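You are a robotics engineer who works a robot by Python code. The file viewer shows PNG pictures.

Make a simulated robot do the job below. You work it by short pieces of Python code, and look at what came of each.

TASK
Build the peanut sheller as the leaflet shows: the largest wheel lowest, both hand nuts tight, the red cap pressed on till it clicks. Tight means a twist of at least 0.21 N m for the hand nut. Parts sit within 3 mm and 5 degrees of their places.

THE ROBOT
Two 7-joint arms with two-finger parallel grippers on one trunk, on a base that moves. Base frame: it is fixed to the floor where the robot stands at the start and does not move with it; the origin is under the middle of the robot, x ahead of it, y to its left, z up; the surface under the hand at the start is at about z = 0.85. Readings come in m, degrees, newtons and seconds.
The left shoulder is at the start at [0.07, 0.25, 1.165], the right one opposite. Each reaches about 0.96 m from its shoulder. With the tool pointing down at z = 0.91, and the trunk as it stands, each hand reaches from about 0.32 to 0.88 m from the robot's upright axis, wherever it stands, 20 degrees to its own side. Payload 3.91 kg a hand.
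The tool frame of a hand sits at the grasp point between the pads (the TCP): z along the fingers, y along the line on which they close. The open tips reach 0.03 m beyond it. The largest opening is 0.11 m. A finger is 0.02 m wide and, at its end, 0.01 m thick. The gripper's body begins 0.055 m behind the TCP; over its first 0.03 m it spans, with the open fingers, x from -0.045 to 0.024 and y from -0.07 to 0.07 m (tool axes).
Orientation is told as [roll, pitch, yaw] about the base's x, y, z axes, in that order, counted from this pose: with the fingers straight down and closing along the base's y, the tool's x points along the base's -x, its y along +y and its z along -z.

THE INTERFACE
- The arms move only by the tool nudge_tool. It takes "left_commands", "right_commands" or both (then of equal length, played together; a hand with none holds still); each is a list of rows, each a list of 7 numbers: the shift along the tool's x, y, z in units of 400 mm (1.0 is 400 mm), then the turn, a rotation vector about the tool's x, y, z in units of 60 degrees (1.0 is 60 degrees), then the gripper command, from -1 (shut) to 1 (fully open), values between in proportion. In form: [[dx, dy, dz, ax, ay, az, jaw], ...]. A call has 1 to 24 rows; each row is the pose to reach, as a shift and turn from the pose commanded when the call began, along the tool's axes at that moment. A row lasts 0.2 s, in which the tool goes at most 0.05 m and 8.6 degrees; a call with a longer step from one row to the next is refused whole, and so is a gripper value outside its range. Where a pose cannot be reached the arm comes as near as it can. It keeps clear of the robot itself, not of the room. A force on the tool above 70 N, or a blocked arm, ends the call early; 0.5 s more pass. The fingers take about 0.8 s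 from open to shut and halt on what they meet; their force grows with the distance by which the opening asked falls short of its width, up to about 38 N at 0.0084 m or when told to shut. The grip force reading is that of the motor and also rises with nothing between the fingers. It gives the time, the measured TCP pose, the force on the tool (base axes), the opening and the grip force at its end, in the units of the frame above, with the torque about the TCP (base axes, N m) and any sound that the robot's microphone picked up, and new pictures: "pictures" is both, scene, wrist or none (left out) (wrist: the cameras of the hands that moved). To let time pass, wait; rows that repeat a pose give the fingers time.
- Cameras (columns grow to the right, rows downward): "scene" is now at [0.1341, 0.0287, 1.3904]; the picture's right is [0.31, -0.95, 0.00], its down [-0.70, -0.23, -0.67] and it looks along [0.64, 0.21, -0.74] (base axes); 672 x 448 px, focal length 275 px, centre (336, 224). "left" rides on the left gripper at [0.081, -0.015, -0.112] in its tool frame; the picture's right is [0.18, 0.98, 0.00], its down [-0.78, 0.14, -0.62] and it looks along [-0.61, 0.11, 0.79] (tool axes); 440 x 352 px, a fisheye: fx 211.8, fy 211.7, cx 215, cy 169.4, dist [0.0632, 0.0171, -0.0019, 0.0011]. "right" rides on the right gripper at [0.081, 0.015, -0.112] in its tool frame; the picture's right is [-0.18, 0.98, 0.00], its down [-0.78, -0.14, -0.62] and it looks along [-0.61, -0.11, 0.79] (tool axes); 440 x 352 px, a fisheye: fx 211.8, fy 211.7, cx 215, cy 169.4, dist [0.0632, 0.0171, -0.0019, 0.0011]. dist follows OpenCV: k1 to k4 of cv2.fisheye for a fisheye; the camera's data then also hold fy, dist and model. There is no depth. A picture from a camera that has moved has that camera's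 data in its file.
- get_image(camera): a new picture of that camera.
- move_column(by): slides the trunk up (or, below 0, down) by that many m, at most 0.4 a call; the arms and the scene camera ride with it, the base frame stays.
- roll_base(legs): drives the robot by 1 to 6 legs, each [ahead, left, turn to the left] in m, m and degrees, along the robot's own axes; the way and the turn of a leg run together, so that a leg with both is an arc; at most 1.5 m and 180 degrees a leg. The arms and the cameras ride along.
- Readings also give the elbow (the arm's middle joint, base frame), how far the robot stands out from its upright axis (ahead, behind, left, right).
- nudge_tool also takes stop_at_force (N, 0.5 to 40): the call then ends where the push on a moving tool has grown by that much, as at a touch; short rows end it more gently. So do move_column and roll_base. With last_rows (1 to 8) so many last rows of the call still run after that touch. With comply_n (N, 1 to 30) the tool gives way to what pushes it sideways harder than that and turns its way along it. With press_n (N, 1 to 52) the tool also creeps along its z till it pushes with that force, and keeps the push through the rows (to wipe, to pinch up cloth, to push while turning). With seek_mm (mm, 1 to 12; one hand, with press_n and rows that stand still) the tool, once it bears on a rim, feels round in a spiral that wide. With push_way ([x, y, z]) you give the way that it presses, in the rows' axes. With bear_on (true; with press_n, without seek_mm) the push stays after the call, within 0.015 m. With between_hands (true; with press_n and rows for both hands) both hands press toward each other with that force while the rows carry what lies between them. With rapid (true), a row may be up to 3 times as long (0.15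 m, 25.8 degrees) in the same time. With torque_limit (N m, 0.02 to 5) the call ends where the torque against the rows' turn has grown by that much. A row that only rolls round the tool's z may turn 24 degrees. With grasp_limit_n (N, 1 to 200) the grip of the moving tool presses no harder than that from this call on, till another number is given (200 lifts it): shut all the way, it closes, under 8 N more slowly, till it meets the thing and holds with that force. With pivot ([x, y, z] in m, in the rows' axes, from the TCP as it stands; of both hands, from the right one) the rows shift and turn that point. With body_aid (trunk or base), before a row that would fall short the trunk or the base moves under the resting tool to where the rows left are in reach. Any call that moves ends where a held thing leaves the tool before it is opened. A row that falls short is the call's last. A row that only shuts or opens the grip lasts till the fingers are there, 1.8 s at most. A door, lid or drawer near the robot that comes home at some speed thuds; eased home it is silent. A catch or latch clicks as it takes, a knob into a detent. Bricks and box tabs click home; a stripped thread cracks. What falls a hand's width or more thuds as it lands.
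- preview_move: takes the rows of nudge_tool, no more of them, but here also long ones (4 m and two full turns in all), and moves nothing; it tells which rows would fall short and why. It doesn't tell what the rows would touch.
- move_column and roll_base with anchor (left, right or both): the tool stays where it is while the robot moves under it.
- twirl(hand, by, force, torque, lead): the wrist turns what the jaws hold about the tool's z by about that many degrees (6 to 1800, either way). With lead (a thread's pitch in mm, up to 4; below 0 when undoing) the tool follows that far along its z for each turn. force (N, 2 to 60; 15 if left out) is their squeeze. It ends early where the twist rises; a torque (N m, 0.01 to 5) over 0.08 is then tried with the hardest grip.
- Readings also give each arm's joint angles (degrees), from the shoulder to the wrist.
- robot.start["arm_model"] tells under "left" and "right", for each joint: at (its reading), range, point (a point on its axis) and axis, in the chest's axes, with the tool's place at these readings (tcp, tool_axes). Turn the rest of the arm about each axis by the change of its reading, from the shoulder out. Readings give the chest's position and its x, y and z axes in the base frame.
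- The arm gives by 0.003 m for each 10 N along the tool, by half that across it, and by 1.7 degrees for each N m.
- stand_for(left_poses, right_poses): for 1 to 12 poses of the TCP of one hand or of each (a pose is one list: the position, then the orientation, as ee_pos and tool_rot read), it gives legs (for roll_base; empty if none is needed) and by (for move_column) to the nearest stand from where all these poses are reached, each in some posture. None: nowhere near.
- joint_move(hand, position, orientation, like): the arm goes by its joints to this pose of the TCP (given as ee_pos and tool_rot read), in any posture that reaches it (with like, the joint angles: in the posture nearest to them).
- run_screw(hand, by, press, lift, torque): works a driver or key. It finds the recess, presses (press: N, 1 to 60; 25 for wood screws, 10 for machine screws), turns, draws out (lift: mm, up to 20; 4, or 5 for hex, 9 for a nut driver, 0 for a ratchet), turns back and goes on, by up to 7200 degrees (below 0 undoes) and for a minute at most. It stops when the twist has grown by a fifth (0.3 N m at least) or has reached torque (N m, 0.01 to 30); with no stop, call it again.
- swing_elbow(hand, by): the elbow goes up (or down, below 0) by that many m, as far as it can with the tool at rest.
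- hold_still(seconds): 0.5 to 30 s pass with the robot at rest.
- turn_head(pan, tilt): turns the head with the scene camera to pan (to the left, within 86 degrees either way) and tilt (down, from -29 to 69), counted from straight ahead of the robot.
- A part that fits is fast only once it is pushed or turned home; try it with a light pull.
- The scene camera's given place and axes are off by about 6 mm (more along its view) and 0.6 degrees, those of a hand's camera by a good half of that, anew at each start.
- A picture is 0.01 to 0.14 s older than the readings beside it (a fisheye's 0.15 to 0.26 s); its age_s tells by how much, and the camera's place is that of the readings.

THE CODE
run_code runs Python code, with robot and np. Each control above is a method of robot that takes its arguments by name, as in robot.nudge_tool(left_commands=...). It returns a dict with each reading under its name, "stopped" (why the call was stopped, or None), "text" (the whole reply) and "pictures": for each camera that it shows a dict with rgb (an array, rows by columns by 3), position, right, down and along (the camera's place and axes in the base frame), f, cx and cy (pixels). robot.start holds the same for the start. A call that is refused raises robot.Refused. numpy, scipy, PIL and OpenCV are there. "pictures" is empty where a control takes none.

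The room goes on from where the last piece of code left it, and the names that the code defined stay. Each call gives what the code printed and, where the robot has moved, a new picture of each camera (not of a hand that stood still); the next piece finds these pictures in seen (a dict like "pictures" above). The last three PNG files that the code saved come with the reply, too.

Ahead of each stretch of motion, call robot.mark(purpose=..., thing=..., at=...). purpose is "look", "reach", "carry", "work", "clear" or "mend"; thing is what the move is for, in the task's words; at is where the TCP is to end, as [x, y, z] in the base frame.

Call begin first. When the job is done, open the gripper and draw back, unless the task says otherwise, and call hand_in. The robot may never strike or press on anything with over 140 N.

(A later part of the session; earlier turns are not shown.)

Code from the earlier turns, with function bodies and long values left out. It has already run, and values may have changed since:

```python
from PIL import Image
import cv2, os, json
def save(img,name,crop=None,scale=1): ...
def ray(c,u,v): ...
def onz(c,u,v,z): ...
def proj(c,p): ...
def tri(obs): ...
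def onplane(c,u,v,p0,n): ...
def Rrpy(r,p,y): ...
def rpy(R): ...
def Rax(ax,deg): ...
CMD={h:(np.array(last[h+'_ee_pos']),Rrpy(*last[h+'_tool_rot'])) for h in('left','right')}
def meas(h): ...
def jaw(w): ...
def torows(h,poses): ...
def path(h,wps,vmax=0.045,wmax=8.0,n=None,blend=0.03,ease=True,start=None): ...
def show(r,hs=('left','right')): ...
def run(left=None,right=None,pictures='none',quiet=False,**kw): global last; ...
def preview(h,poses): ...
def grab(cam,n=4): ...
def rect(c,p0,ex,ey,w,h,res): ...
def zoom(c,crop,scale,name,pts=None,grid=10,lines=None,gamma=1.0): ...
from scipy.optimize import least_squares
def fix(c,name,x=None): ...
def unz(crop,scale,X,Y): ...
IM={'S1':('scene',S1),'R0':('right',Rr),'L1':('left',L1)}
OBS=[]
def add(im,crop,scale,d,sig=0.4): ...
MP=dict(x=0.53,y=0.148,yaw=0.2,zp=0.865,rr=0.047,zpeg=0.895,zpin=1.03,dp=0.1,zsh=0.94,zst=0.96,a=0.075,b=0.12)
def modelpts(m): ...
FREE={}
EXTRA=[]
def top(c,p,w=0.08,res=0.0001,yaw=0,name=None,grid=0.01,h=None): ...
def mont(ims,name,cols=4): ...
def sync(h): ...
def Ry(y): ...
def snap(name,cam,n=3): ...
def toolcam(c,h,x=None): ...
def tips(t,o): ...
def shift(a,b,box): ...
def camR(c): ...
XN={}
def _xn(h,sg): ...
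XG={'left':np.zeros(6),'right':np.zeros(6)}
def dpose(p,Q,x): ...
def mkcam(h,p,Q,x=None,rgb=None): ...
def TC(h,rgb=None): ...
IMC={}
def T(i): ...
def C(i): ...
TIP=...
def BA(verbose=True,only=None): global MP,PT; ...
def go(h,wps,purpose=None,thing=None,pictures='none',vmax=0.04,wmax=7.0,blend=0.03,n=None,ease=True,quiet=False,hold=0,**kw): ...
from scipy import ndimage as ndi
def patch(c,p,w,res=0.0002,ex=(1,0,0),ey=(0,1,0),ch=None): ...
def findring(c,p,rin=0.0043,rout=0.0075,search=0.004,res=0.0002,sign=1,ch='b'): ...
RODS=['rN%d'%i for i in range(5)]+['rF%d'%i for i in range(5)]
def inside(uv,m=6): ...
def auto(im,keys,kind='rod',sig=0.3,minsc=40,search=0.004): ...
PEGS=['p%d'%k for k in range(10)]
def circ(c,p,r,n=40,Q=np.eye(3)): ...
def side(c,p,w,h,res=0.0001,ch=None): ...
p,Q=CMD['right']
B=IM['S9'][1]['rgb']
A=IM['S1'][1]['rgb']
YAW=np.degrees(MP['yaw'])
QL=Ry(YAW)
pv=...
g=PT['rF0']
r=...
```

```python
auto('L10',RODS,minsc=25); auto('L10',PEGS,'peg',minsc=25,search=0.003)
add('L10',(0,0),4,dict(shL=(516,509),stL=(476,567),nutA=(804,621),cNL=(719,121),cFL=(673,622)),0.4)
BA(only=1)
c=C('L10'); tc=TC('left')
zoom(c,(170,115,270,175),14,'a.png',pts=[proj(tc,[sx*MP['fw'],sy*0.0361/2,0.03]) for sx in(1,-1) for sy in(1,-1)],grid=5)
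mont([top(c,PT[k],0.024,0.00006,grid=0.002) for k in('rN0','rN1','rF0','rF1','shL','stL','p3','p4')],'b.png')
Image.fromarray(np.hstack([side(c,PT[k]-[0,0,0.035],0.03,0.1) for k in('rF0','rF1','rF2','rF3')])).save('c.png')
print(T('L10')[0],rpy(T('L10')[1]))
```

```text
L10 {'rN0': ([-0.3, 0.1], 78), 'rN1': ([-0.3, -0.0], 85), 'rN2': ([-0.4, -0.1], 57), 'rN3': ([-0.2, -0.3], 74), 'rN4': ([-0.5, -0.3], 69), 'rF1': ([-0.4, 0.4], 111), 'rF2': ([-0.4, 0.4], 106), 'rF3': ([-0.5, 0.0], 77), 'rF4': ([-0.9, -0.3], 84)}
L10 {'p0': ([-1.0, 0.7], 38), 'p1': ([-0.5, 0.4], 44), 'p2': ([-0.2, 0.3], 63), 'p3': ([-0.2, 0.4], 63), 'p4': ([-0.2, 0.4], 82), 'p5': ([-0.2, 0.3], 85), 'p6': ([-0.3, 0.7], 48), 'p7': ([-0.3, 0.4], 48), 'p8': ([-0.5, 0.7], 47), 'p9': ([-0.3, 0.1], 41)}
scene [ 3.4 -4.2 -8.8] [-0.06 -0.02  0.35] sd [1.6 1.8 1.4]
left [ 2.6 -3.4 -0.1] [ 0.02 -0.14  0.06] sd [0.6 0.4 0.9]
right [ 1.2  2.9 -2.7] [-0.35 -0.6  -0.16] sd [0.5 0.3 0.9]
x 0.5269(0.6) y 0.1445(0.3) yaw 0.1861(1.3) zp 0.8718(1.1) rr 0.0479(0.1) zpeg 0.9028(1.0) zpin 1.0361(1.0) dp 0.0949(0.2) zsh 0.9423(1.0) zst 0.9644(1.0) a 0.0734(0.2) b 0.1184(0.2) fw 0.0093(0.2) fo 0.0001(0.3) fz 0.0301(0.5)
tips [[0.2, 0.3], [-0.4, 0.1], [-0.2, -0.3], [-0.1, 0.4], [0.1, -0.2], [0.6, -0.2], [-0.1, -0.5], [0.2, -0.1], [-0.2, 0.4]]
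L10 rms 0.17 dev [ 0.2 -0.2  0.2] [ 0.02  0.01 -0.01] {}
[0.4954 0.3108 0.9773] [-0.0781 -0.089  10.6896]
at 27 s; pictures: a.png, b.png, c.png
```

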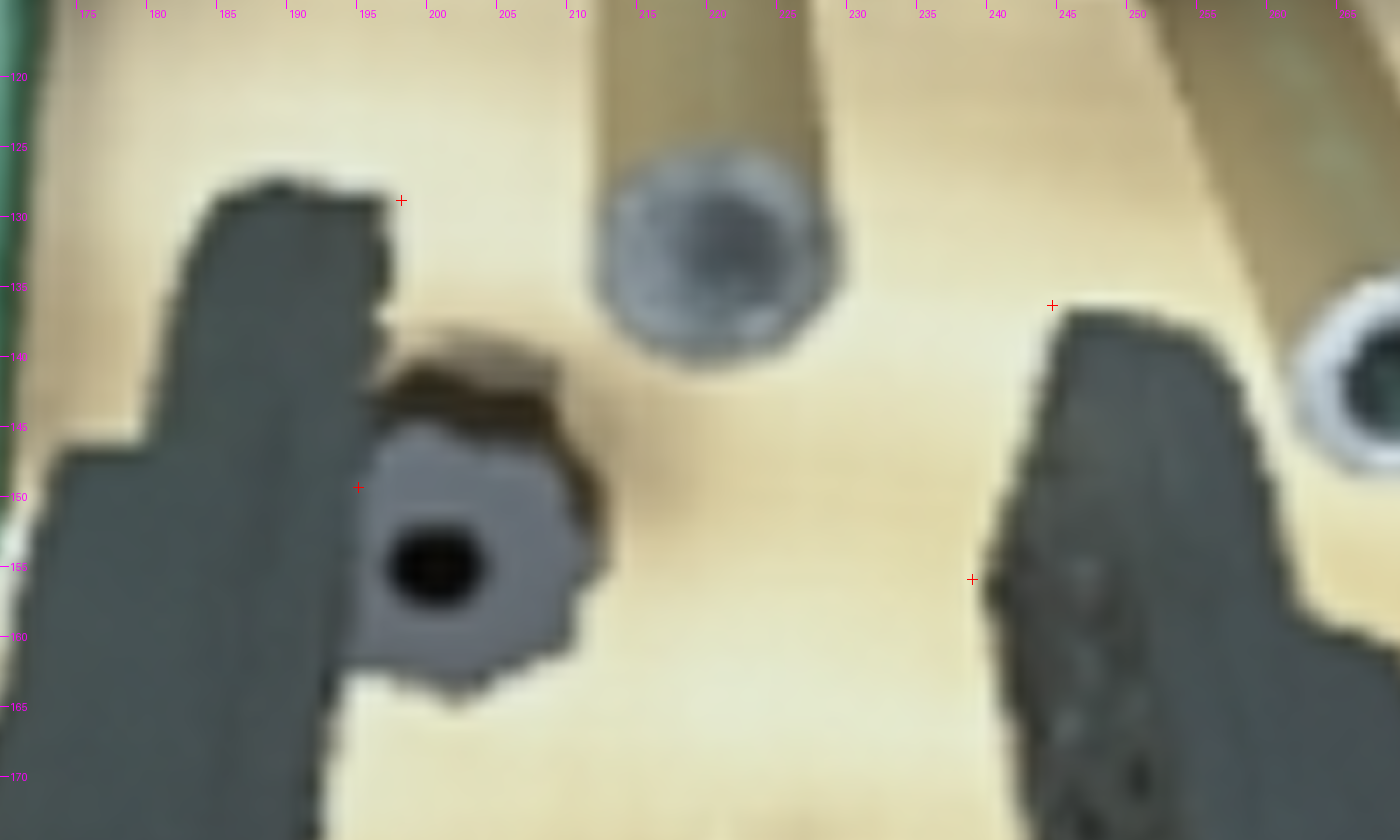

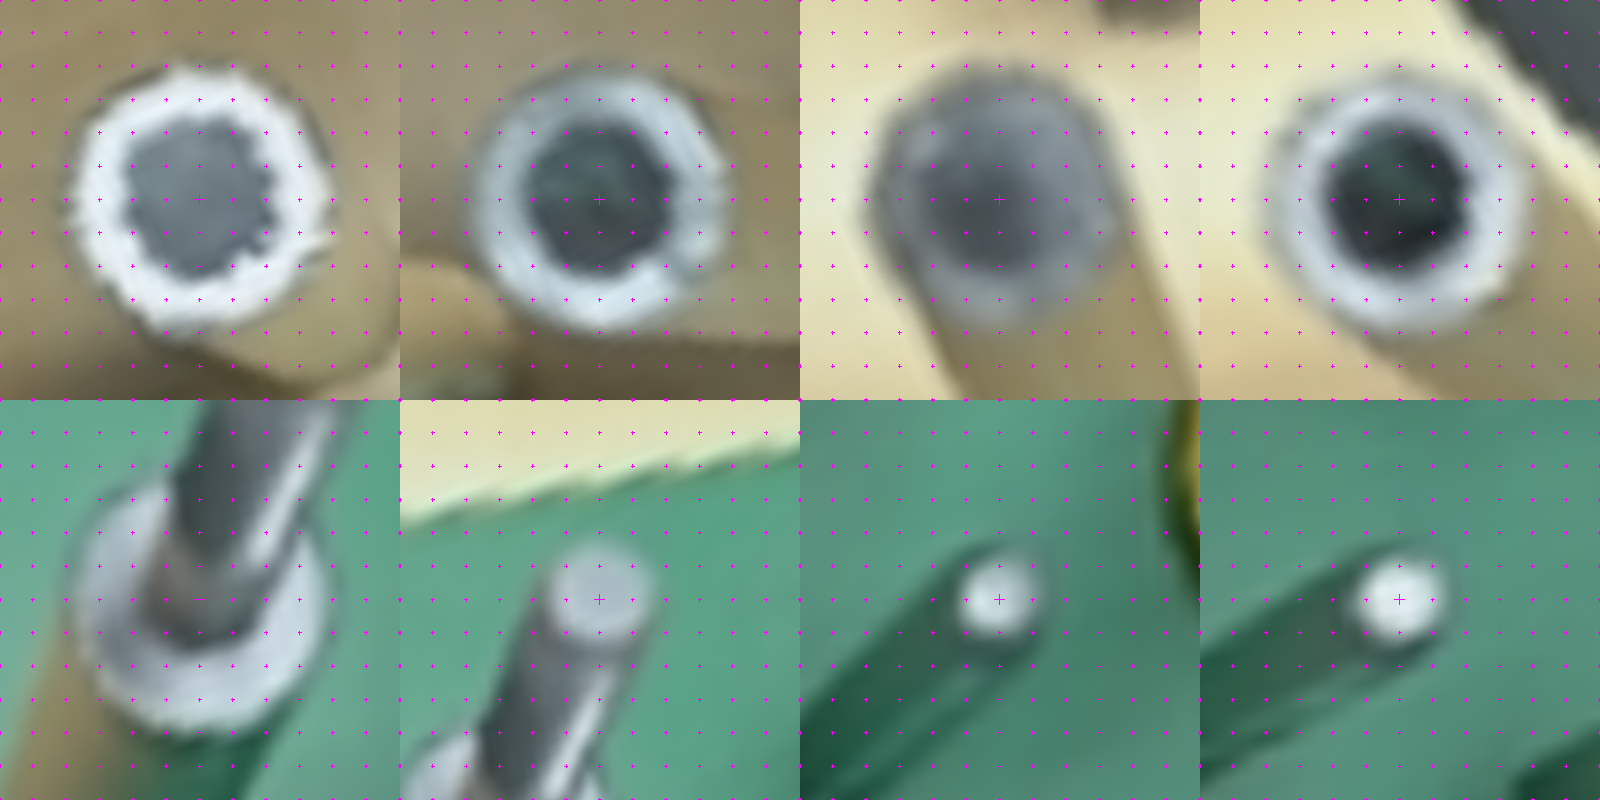

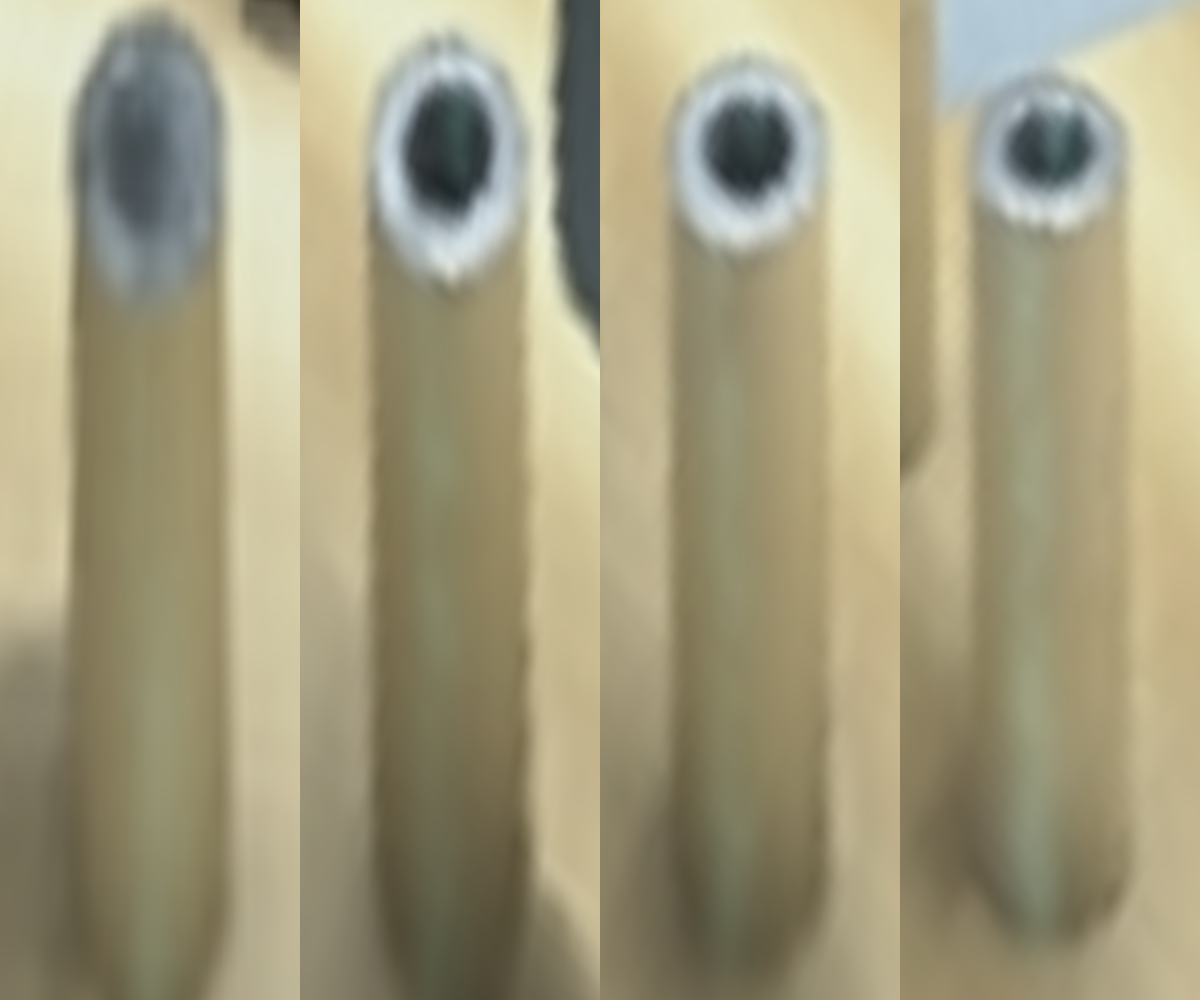

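```python
TIP+= [('left',.0361,1,-1,*unz((170,115),14,388,193)),('left',.0361,1,1,*unz((170,115),14,1062,312)),('left',.0361,-1,1,*unz((170,115),14,985,578))]
BA(verbose=False)
def pnp(im,verbose=True,cmd=None):
    h,c=IM[im]; ob=[o for o in OBS if o[0]==im]; P_=np.array([PT[o[1]] for o in ob]).reshape(-1,3); UV=np.array([o[2:4] for o in ob]).reshape(-1,2); SG=np.array([o[4] for o in ob]).reshape(-1,1)
    sg=np.array([.0008]*3+[.0018]*3); CRm=camR(c); xp,xR=dpose(*XN[h],XG[h])
    def res(d):
        p,Q=dpose(*c['tool'],d); E=Q@xR@CRm.T
        out=[d/sg,np.concatenate([p+Q@xp-c['position'],[E[2,1],E[0,2],E[1,0]]])/sg]
        if len(ob): out.append(((proj(mkcam(h,p,Q),P_)-UV)/SG).ravel())
        return np.concatenate(out)
    s=least_squares(res,np.zeros(6),loss='soft_l1',f_scale=2,x_scale=0.001); IMC[im]=s.x
    if verbose and len(ob):
        e=proj(C(im),P_)-UV
        print(im,'n',len(ob),'rms %.2f'%np.sqrt((e**2).sum(1).mean()),'dev',np.round(s.x[:3]*1e3,1),np.round(np.degrees(s.x[3:]),2),{o[1]:np.round(v,1).tolist() for o,v in zip(ob,e) if np.linalg.norm(v)>0.9},'pose',T(im)[0],np.round(rpy(T(im)[1]),2))
    return T(im)
CMD['left']=T('L10'); g=PT['rF0']
GZ=0.019
r=go('left',[(g+[0,0,GZ+0.012],QL,jaw(0.030)),(g+[0,0,GZ],QL,jaw(0.026))],'reach','rod',vmax=0.015,blend=0.004)
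p,Q=CMD['left']
r=run(left=[(p,Q,-1.0)],grasp_limit_n=16)
c=snap('L11','left',4)
auto('L11',[k for k in RODS if k!='rF0'],minsc=25); auto('L11',PEGS,'peg',minsc=25,search=0.003)
pnp('L11')
c=C('L11'); zoom(c,(160,70,280,200),9,'a.png',lines=[circ(c,g,0.008),circ(c,g,0.00475),circ(c,g-[0,0,0.069],0.008)])
```

```text
t 28.5 stopped: None | sound: None
  left pos [0.4969, 0.3145, 0.9468] rot [0.2, 0.3, 10.6] F [0.7, -0.8, -0.5] T [0.0, -0.01, -0.04] open 0.026 grip 0.0 q [84.6, 64.1, -87.9, 118.5, 86.6, -88.9, 64.9]
  err mm [0.2 1.9 0.5] deg [ 0.14  0.33 -0.08]
t 29.6 stopped: None | sound: None
  left pos [0.4971, 0.3145, 0.9465] rot [0.1, 0.2, 10.6] F [-0.4, -0.1, 0.9] T [0.01, 0.02, -0.03] open 0.0151 grip 13.7 q [84.5, 64.2, -87.9, 118.5, 86.5, -88.8, 64.9]
L11 {'rN0': ([0.6, 2.0], 78), 'rN1': ([0.6, 1.8], 73), 'rN2': ([0.6, 1.6], 49), 'rN3': ([0.8, 1.2], 76), 'rN4': ([0.9, 0.7], 61), 'rF1': ([0.2, 1.7], 100), 'rF2': ([0.3, 1.5], 82), 'rF3': ([0.2, 1.1], 81), 'rF4': ([0.4, 0.3], 80)}
L11 {'p1': ([0.1, 2.7], 37), 'p2': ([0.6, 2.3], 61), 'p3': ([0.4, 2.4], 50), 'p4': ([0.5, 2.1], 70), 'p5': ([0.6, 2.2], 68), 'p8': ([0.6, 2.6], 41), 'p9': ([0.3, 2.1], 39)}
L11 n 16 rms 0.20 dev [-0.7 -2.1  0.6] [ 0.07 -0.01 -0.  ] {} pose [0.4964 0.3124 0.9471] [ 0.17  0.18 10.6 ]
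at 30 s; pictures: scene, left, a.png
```

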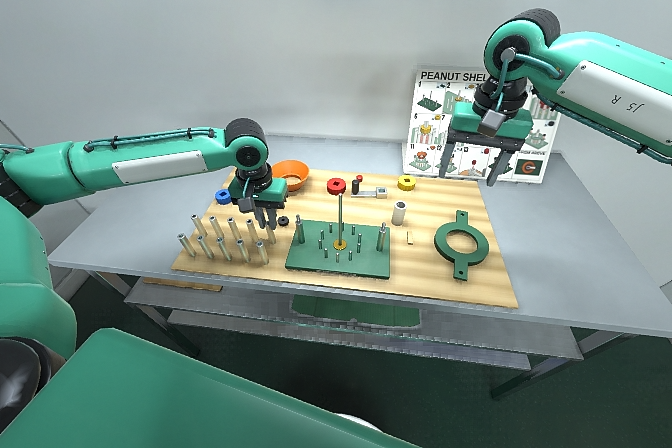

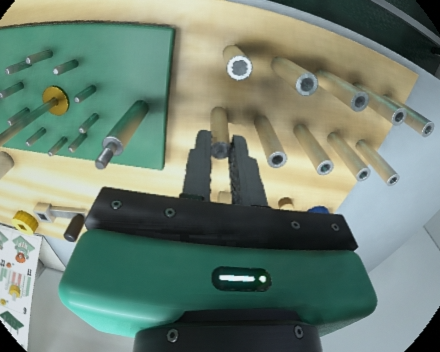

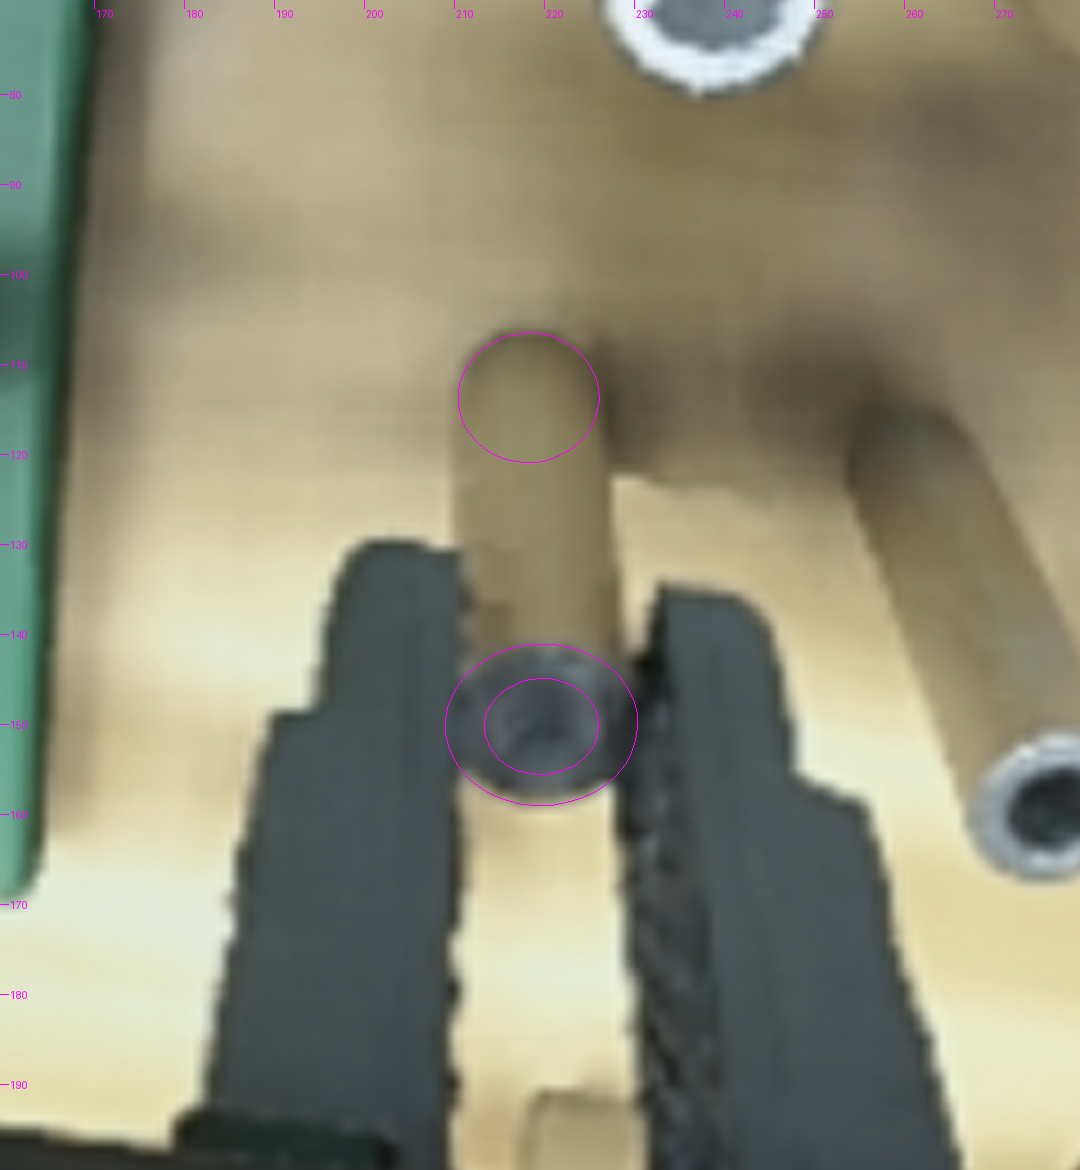

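```python
def W(u,v,z):
    c,s=np.cos(MP['yaw']),np.sin(MP['yaw']); return np.array([MP['x']+c*u-s*v,MP['y']+s*u+c*v,z])
def UV_(p):
    c,s=np.cos(MP['yaw']),np.sin(MP['yaw']); d=np.asarray(p)[:2]-[MP['x'],MP['y']]; return np.array([c*d[0]+s*d[1],-s*d[0]+c*d[1]])
RL=0.069
def rod_in_tool(im,k):
    p,Q=T(im); a=Q.T@(PT[k]-p); b=Q.T@(PT[k]-[0,0,RL]-p); return a,b
def via_for(p,k):
    uv=UV_(PT['p%d'%k]); a=UV_(p); d=uv-a; t=np.clip(-(a@d)/(d@d),0,1); m=a+t*d
    if np.linalg.norm(m)>0.04: return []
    return [W(0.047*(1 if uv[0]>0 else -1),0.02,0)]
def carry_rod(k,b):
    p,Q=CMD['left']; pg=PT['p%d'%k]; tgt=pg+[0,0,0.007]-QL@b; ZC=1.068
    d=tgt-p; d[2]=0; d/=np.linalg.norm(d)
    wps=[(p+[0,0,0.075],QL,None),([*(p+0.04*d)[:2],ZC],None,None)]+[([v[0],v[1],ZC],None,None) for v in via_for(p,k)]+[([tgt[0],tgt[1],ZC-0.006],None,None),(tgt,None,None)]
    return go('left',wps,'carry','rod',blend=0.02,vmax=0.042)
CMD['left']=T('L11'); ra,rb=rod_in_tool('L11','rF0'); print(ra,rb)
rb[1]=ra[1]=0
r=carry_rod(9,rb)
c=snap('L12','left',4); s=snap('S12','scene'); 
auto('L12',PEGS[:9],'peg',minsc=25,search=0.003)
pnp('L12'); c=C('L12'); tc=TC('left')
zoom(c,(150,40,330,200),8,'a.png',pts=[proj(c,v) for v in modelpts(MP).values()],lines=[circ(tc,ra,0.0078),circ(tc,rb,0.0078)])
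```

```text
[-0.0003  0.0001  0.0198] [-0.0006 -0.0001  0.0888]
t 32.8 stopped: None | sound: None
  left pos [0.5702, 0.1268, 0.9973] rot [-0.1, 0.1, 10.6] F [0.2, 0.1, 0.4] T [-0.02, 0.03, 0.02] open 0.0151 grip 14.3 q [92.4, 34.8, -88.4, 103.1, 92.5, -92.4, 78.9]
  err mm [ 1.   2.9 -1.9] deg [-0.12  0.08 -0.08]
L12 {'p0': ([-0.1, 0.8], 67), 'p1': ([0.3, 0.3], 75), 'p2': ([0.2, 0.5], 68), 'p3': ([0.8, 0.9], 78), 'p4': ([0.2, 1.3], 62), 'p5': ([0.6, 1.4], 94), 'p6': ([0.3, 1.4], 97), 'p7': ([0.2, 1.5], 96), 'p8': ([0.1, 1.4], 90)}
L12 n 9 rms 0.28 dev [-0.5 -1.3  1.1] [ 0.03 -0.05  0.1 ] {} pose [0.5697 0.1255 0.9984] [-0.08  0.04 10.7 ]
at 33 s; pictures: scene, left, a.png
```

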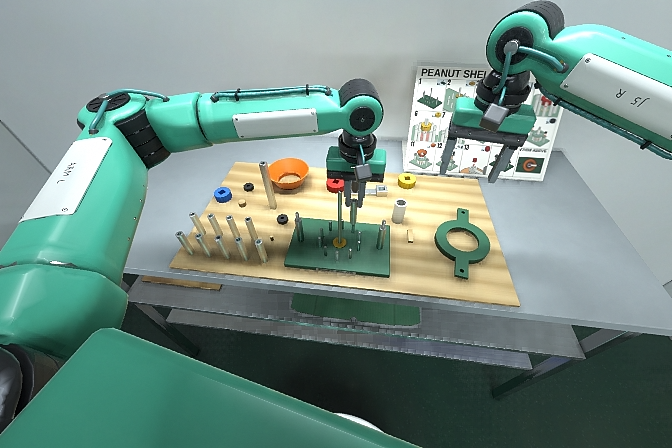

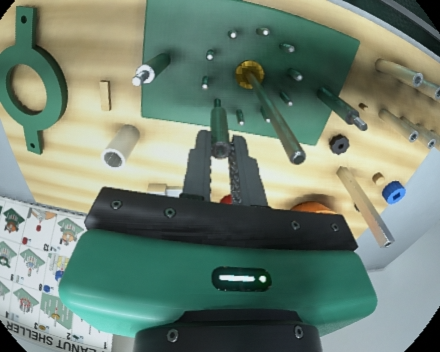

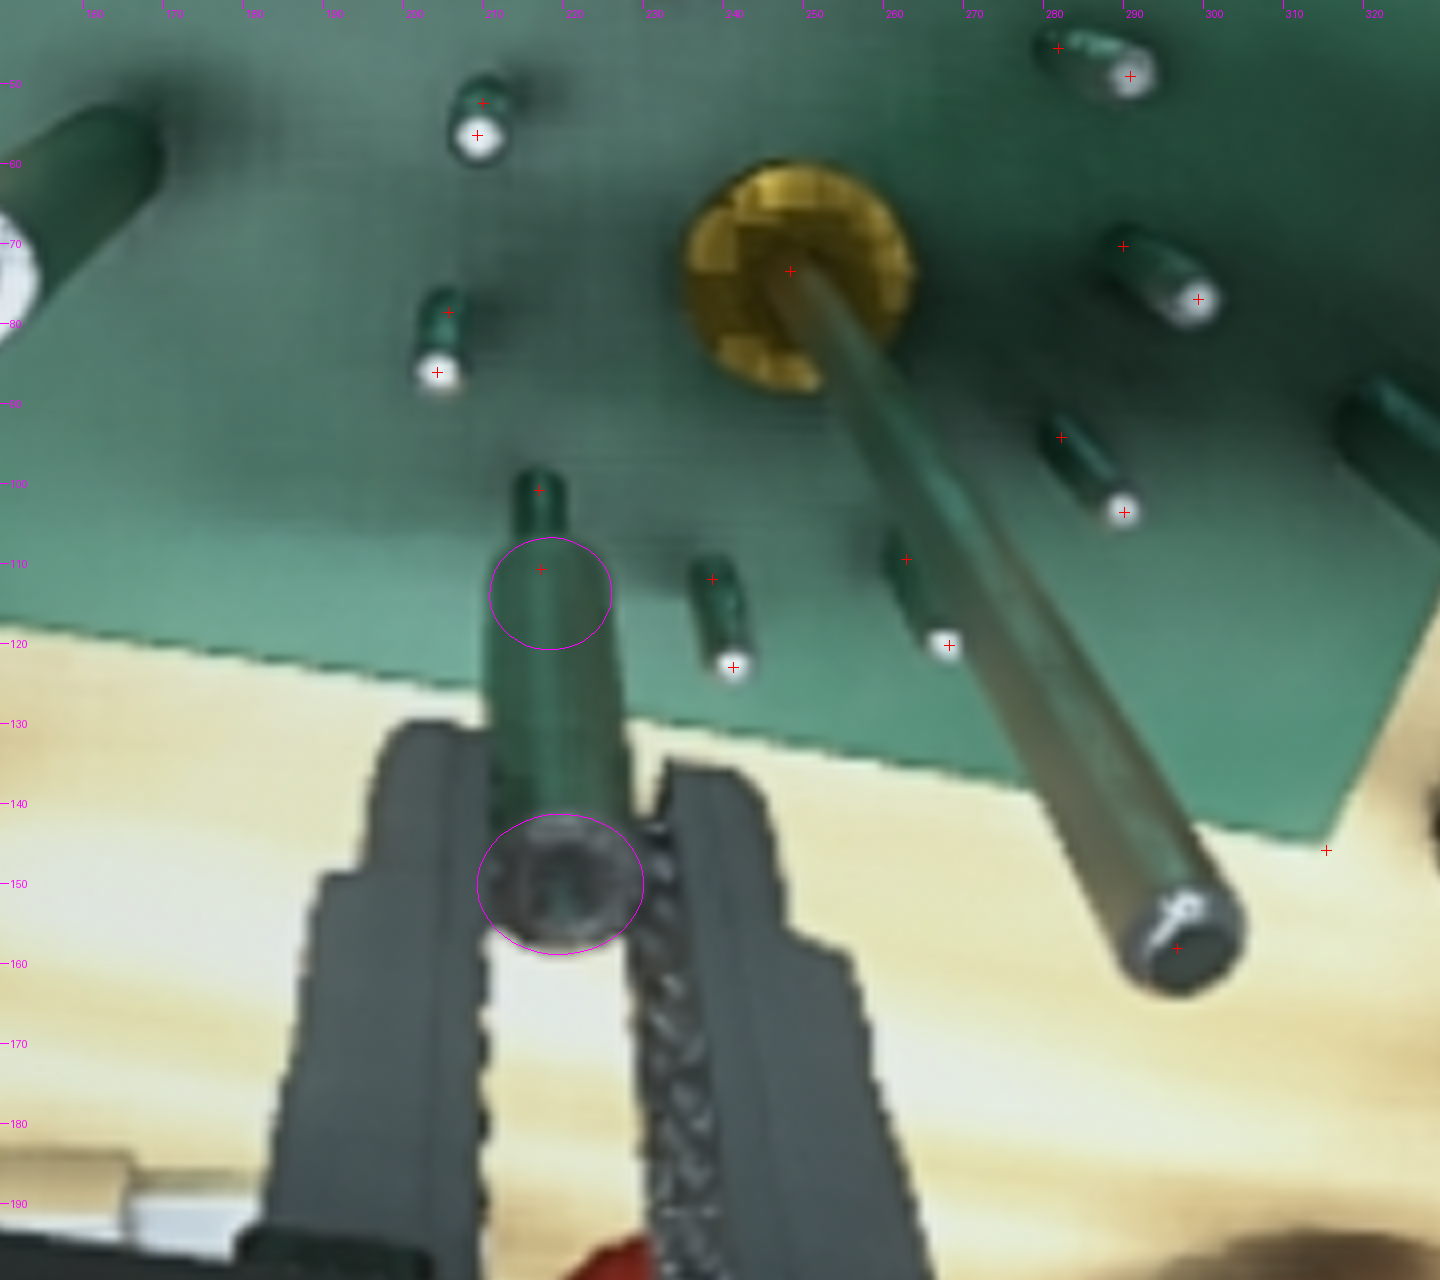

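```python
add('L12',(150,40),8,dict(pin=(1184,950),cFL=(1322,849)),0.5)
c=C('L12')
auto('L12',['rN0','rN1','rF1','rF2'],minsc=25)
mont([zoom(c,(335,80,395,140),10,None),zoom(C('S12'),(245,210,305,270),10,None,pts=[proj(C('S12'),PT['rF0']-[0,0,RL])]),zoom(c,(110,40,170,100),10,None,pts=[proj(c,PT[k]) for k in('shR','stR')])],'a.png')
BA(only=2)
p,Q=T('L12'); print('rod bottom - peg',(p+Q@rb-PT['p9'])*1e3)
```

```text
L12 {'rN0': ([0.8, -2.2], 47), 'rF1': ([0.3, -2.8], 62), 'rF2': ([0.5, -3.2], 56)}
scene [ 3.  -4.4 -9.6] [-0.05 -0.02  0.35] sd [1.6 1.7 1.4]
left [ 3.6 -4.1 -1.4] [-0.1  -0.17  0.02] sd [0.5 0.3 0.8]
right [ 1.8  3.1 -3.6] [-0.33 -0.61 -0.13] sd [0.5 0.3 0.8]
x 0.5263(0.5) y 0.1448(0.3) yaw 0.1858(1.2) zp 0.8728(1.0) rr 0.0479(0.1) zpeg 0.9038(0.9) zpin 1.0373(0.9) dp 0.0948(0.2) zsh 0.9433(0.9) zst 0.9653(0.9) a 0.0734(0.2) b 0.1183(0.2) fw 0.0094(0.2) fo 0.0006(0.2) fz 0.0302(0.5)
tips [[0.2, 0.3], [-0.5, 0.2], [-0.2, -0.3], [0.2, 0.4], [-0.2, -0.1], [0.3, -0.1], [0.2, -0.4], [0.1, -0.2], [-0.3, 0.2], [0.6, 0.5], [-0.0, -0.4], [-0.3, 0.1]]
L11 rms 0.16 dev [-0.3 -1.6 -0. ] [ 0.01 -0.02 -0.02] {}
L12 rms 0.24 dev [-0.3 -1.1  1.1] [ 0.11 -0.02  0.08] {}
rod bottom - peg [0.8273 1.4787 5.8382]
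at 33 s; pictures: a.png
```

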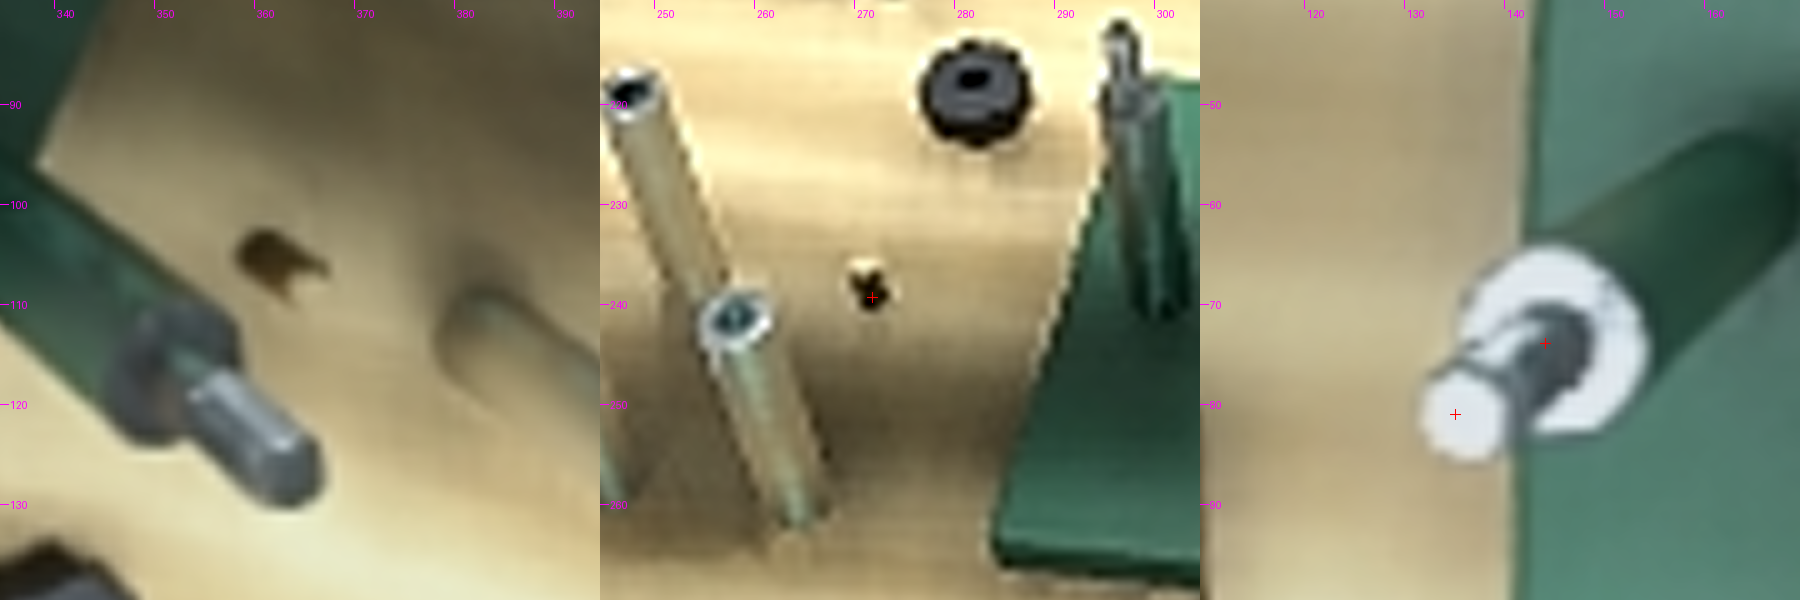

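```python
ra,rb=rod_in_tool('L11','rF0'); print(ra,rb)
def edgefit(c,b,a,r=0.0078,ax=None,side_len=0.03):
    """shift (tool x,y) of a held round part's lower end from its outline; c: tool-frame camera with rgb"""
    im=ndi.gaussian_filter(c['rgb'].astype(np.float32),(0.5,0.5,0))
    ax=(a-b)/np.linalg.norm(a-b); d=c['position']-b; phi=np.arctan2(d[1],d[0])
    def score(dx,dy):
        P_=[];N=[]
        for t in np.radians(np.linspace(-75,75,21)):
            n=np.array([np.cos(phi+t),np.sin(phi+t),0]); P_.append(b+[dx,dy,0]); N.append(n)
        for s in np.linspace(0,side_len,8):
            for t in np.radians([-85,85]):
                f=1-s/np.linalg.norm(a-b); P_.append(b+ax*s+np.array([dx,dy,0])*f); N.append(np.array([np.cos(phi+t),np.sin(phi+t),0]))
        P_=np.array(P_);N=np.array(N)
        f=lambda rr:np.stack([ndi.map_coordinates(im[...,k],proj(c,P_+N*rr).T[::-1],order=1) for k in range(3)],1)
        return np.sqrt(np.linalg.norm(f(r+0.0006)-f(r-0.0006),axis=1)).mean()
    g_=np.arange(-15,16)*0.0002; sc=np.array([[score(x,y) for y in g_] for x in g_]); sc=ndi.gaussian_filter(sc,1)
    i,j=np.unravel_index(sc.argmax(),sc.shape); return np.array([g_[i],g_[j],0]),sc.max()
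tc=TC('left',IM['L12'][1]['rgb']); d,sc=edgefit(tc,rb,ra); print(d*1e3,sc)
d2,sc=edgefit(TC('left',IM['L11'][1]['rgb']),rb,ra); print(d2*1e3,sc)
p,Q=T('L12'); e=p+Q@(rb+d)-PT['p9']; print('rod bottom - peg',e*1e3)
c=C('L12')
zoom(c,(195,90,245,165),14,'a.png',grid=5,gamma=0.8,lines=[circ(tc,rb+d,0.0078),circ(c,PT['p9'],0.0035),circ(c,PT['b9'],0.0035)])
```

```text
[0.0001 0.0001 0.0191] [-0.0001 -0.      0.0881]
[ 0.4 -0.6  0. ] 6.3166814
[ 0.8 -0.8  0. ] 5.7153325
rod bottom - peg [0.1257 0.692  6.4762]
at 33 s; pictures: a.png
```

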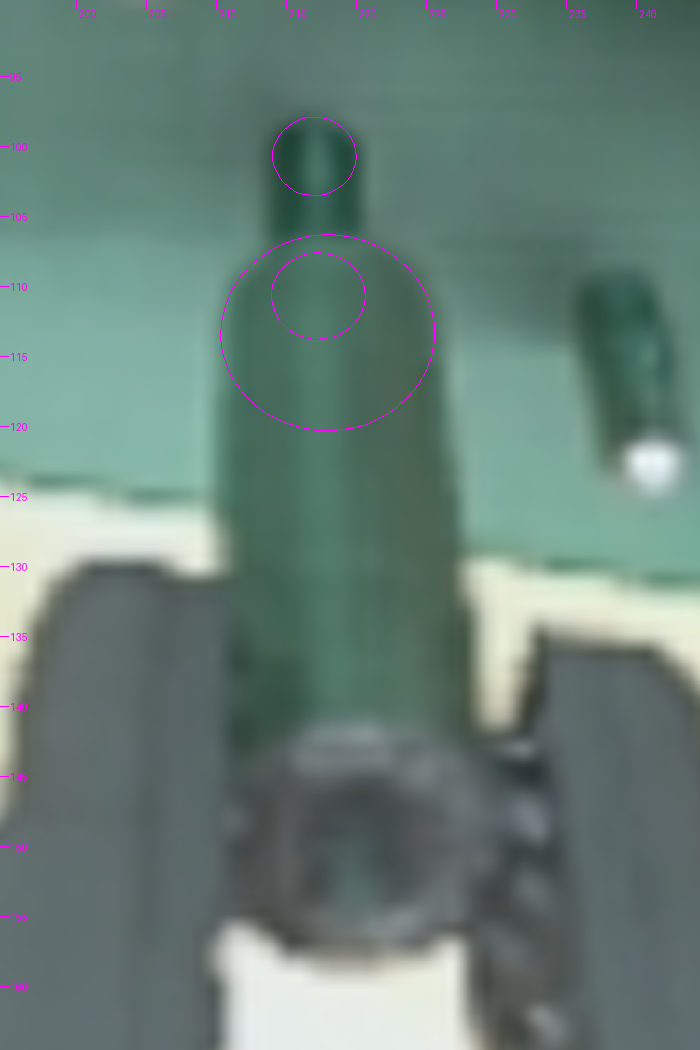

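```python
def insert_rod(im,k,e,zend,force=4):
    p,Q=T(im); CMD['left']=(p,Q); t=p-[e[0],e[1],0]
    return go('left',[(t+[0,0,-0.004],None,None),([t[0],t[1],zend],None,None)],'carry','rod',vmax=0.005,blend=0.001,ease=False,stop_at_force=force)
r=insert_rod('L12',9,e,MP['zp']+rb[2]+0.001)
c=snap('L13','left',3); auto('L13',PEGS[:9],'peg',minsc=25,search=0.003); pnp('L13'); c=C('L13')
zoom(c,(150,60,330,200),7,'a.png',pts=[proj(c,v) for v in modelpts(MP).values()],lines=[circ(c,PT['b9'],0.0078)])
```

```text
t 34.8 stopped: None | sound: None
  left pos [0.5686, 0.1244, 0.9633] rot [-0.1, 0.1, 10.6] F [-0.4, -0.4, 0.8] T [0.01, 0.08, 0.01] open 0.0151 grip 13.5 q [89.4, 34.6, -89.7, 103.2, 89.3, -90.0, 79.2]
  err mm [-1.2 -0.6  1.4] deg [-0.11  0.02 -0.08]
L13 {'p0': ([-1.0, -0.0], 39), 'p1': ([-0.5, -0.3], 58), 'p3': ([-0.6, 0.5], 60), 'p4': ([-0.9, 0.5], 58), 'p5': ([-0.9, 0.1], 107), 'p6': ([-1.0, -0.1], 99), 'p7': ([-0.7, -0.1], 103), 'p8': ([-0.4, -0.1], 59)}
L13 n 8 rms 0.28 dev [ 0.8  0.1 -0.7] [ 0.06 -0.05  0.05] {} pose [0.5694 0.1245 0.9626] [-0.05  0.04 10.65]
at 35 s; pictures: scene, left, a.png
```

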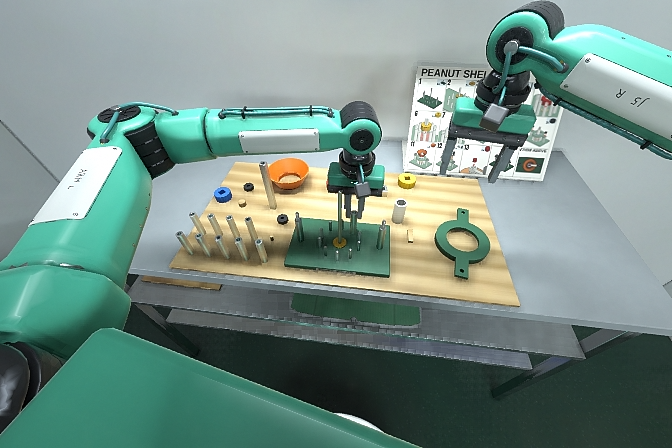

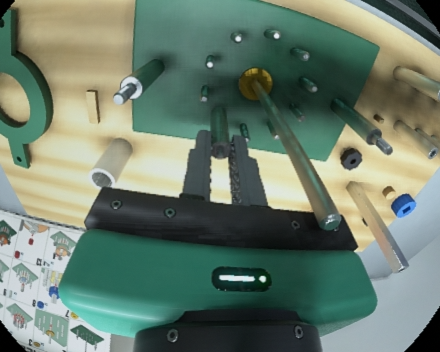

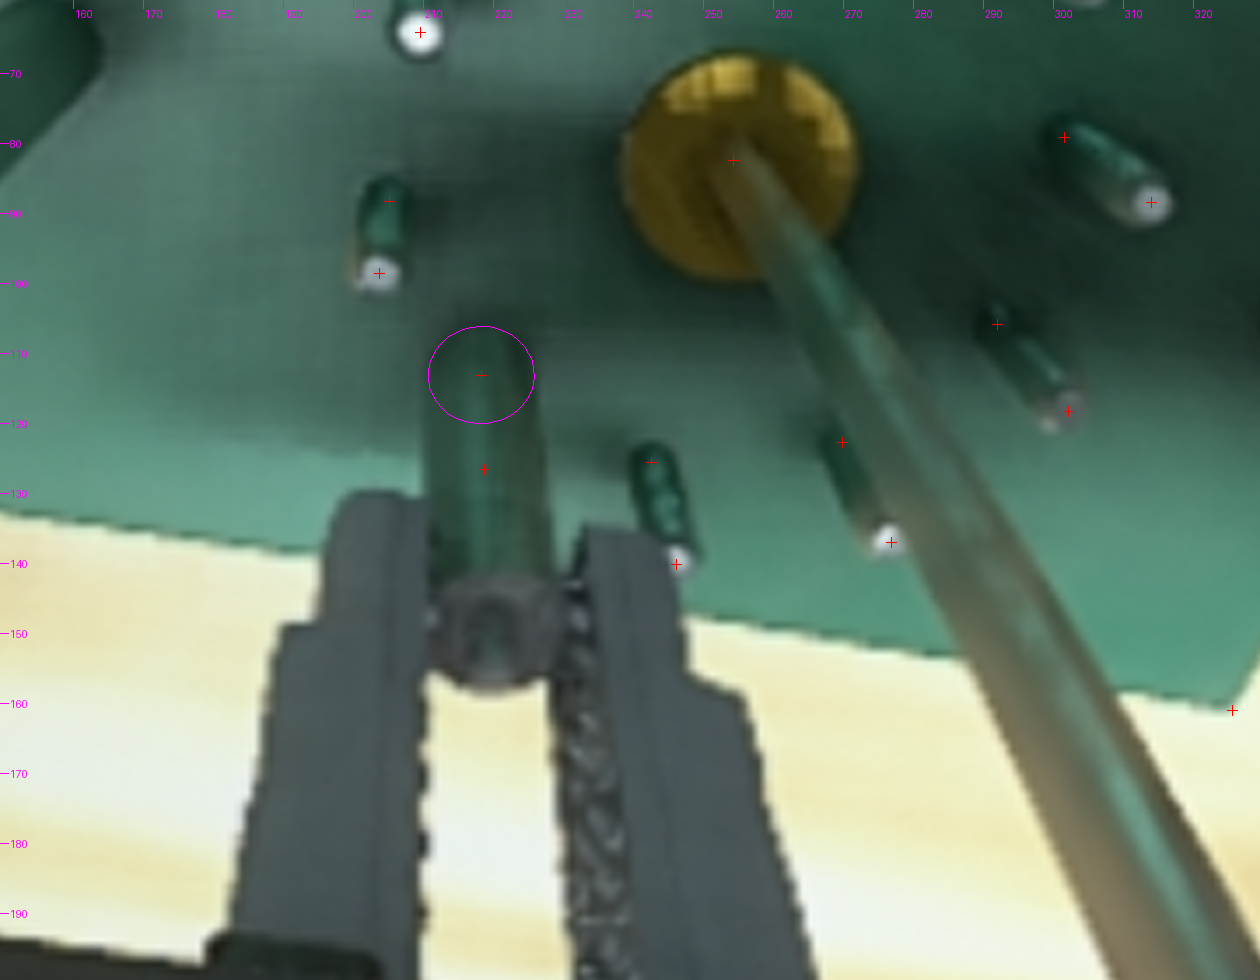

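```python
NIM=[20]
def nm(h): NIM[0]+=1; return h[0].upper()+str(NIM[0])
LEFTROD=[k for k in RODS if k!='rF0']; PLACED=[]
def placed(k):
    PLACED.append(k); key='t%d'%k; FREE[key]=PT['b%d'%k]+[0,0,RL]; PT[key]=FREE[key].copy()
    EXTRA.append(lambda co,m,pts,k=k:(pts['t%d'%k]-pts['b%d'%k]-[0,0,RL])/np.array([0.0007,0.0007,0.0005]))
def hidden(c,p,h,zheld=None,opening=0.016):
    """is p behind the gripper or what it holds?"""
    uv=proj(c,p); tc=TC(h)
    if uv[1]>183+(0.09*(uv[0]-100) if h=='left' else -0.09*(uv[0]-340))-8 and 55<uv[0]<380: return True
    for sy in(1,-1):
        Pp=np.array([[x,sy*y,z] for x in(-0.012,0.012) for y,z in((opening/2-0.002,0.033),(opening/2+0.013,0.033),(opening/2+0.02,0.008),(opening/2+0.02,-0.055),(opening/2-0.002,-0.055))])
        if cv2.pointPolygonTest(cv2.convexHull(proj(tc,Pp).astype(np.float32)),(float(uv[0]),float(uv[1])),True)>-3: return True
    return False
def occl(c,p,skip=None,held=None,rad=0.004):
    segs=[(PT['pinb'],PT['pin'],0.004)]+[(PT['b%d'%k],PT['t%d'%k],0.008) for k in PLACED if 't%d'%k!=skip]+[(PT[k]-[0,0,0.09],PT[k],0.008) for k in('stL','stR')]+([held] if held else [])
    o=c['position']; s=np.linspace(0.02,0.985,150)[:,None]; L=o+s*(p-o)
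    for a,b,r_ in segs:
        zz=(L[:,2]>min(a[2],b[2]))&(L[:,2]<max(a[2],b[2])+0.003)
        if zz.any() and (np.hypot(L[zz,0]-a[0],L[zz,1]-a[1])<r_+rad*s[zz,0]).any(): return True
    return False
def locate(h,held=None,opening=0.016,n=3,verbose=True):
    im=nm(h); snap(im,h,n); 
    for rep,srch in enumerate((0.0045,0.002)):
        c=C(im); OBS[:]=[o for o in OBS if o[0]!=im]
        p,Q=T(im); hs=None if held is None else (p+Q@held[0],p+Q@held[1],held[2])
        for k in LEFTROD+['t%d'%j for j in PLACED]+['p%d'%j for j in range(10) if j not in PLACED]:
            if not inside(proj(c,PT[k]),9) or hidden(c,PT[k],h,opening=opening) or occl(c,PT[k],k,hs,0.004 if k[0]=='p' else 0.007): continue
            q,sc=findring(c,PT[k],0.0026,0.0045,srch,sign=-1) if k[0]=='p' else findring(c,PT[k],search=srch)
            if q is not None and sc>30: OBS.append((im,k,*proj(c,q),0.3 if sc>55 else 0.5))
        pnp(im,verbose and rep==1)
    return im
def release_and_fetch(k,rod):
    p,Q=CMD['left']
    robot.mark(purpose='clear',thing='rod',at=[float(p[0]),float(p[1]),1.08])
    run(left=[(p,Q,jaw(0.027))],quiet=True); placed(k)
    g=PT[rod]; d=g-p; d[2]=0; d/=np.linalg.norm(d)
    go('left',[([p[0],p[1],1.08],None,None),([*(p+0.08*d)[:2],1.08],QL,jaw(0.032)),(g+[0,0,0.085],None,None),(g+[0,0,GZ],QL,jaw(0.028))],'reach','rod',blend=0.02,vmax=0.042)
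    p,Q=CMD['left']; r=run(left=[(p,Q,-1.0)],grasp_limit_n=16)
    LEFTROD.remove(rod); im=locate('left'); CMD['left']=T(im)
    a,b=rod_in_tool(im,rod); print('rod in tool',a*1e3,b*1e3)
    assert 0.0135<r['left_opening']<0.017
    b[:2]=a[:2]=[a[0],0]
    return a,b
def over_peg(k,a,b):
    carry_rod(k,b)
    im=locate('left',(a,b,0.008),n=4); tc=TC('left',IM[im][1]['rgb']); d,sc=edgefit(tc,b,a)
    p,Q=T(im); e=p+Q@(b+d)-PT['p%d'%k]; print('edge shift',d*1e3,'score %.1f'%sc,'rod bottom - peg',np.round(e*1e3,2))
    c=C(im)
    mont([zoom(c,(195,85,245,165),9,None,grid=5,gamma=0.7,lines=[circ(tc,b+d,0.0078),circ(c,PT['p%d'%k],0.0035),circ(c,PT['b%d'%k],0.0035)]).crop((0,0,450,720)),zoom(c,(100,0,340,180),4,None,grid=20,pts=[proj(c,v) for kk,v in PT.items() if kk[0]!='b'])],'a.png')
    return im,e
CMD['left']=T('L13')
ra,rb=release_and_fetch(9,'rN0')
im,e=over_peg(1,ra,rb)
```

```text
t 38.4 stopped: None | sound: None
  left pos [0.4345, 0.3025, 0.9451] rot [0.0, 0.1, 10.6] F [-0.7, -0.7, 0.4] T [-0.02, 0.01, 0.0] open 0.0333 grip 1.0 q [86.4, 68.6, -89.7, 129.5, 86.9, -88.6, 71.5]
  err mm [-1.3  0.9 -1.2] deg [-0.02  0.1  -0.08]
t 39.9 stopped: None | sound: None
  left pos [0.435, 0.3025, 0.9455] rot [-0.1, 0.0, 10.9] F [0.1, 0.8, -0.2] T [-0.03, 0.03, 0.02] open 0.0151 grip 14.0 q [86.4, 68.7, -89.5, 129.5, 87.0, -88.5, 71.7]
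L21 n 10 rms 0.20 dev [ 0.5 -0.2  0. ] [-0.02  0.01 -0.01] {} pose [0.4355 0.3023 0.9455] [-0.11  0.02 10.89]
rod in tool [-0.2247 -0.7383 18.2497] [-0.2462 -0.6014 87.2495]
t 42.2 stopped: None | sound: None
  left pos [0.5592, 0.1788, 0.9979] rot [0.1, -0.2, 10.4] F [-0.2, -0.6, -0.6] T [-0.03, 0.03, -0.01] open 0.0151 grip 14.2 q [91.8, 42.3, -87.2, 107.3, 91.9, -93.4, 75.5]
  err mm [ 0.3 -0.8 -0.1] deg [ 0.13 -0.18 -0.28]
L22 n 10 rms 0.21 dev [0.4 0.5 3.6] [ 0.11 -0.06  0.09] {} pose [0.5596 0.1793 1.0015] [ 0.2  -0.28 10.49]
edge shift [ 0.4 -0.8  0. ] score 6.3 rod bottom - peg [ 0.78 -0.83 10.44]
at 42 s; pictures: scene, left, a.png
```

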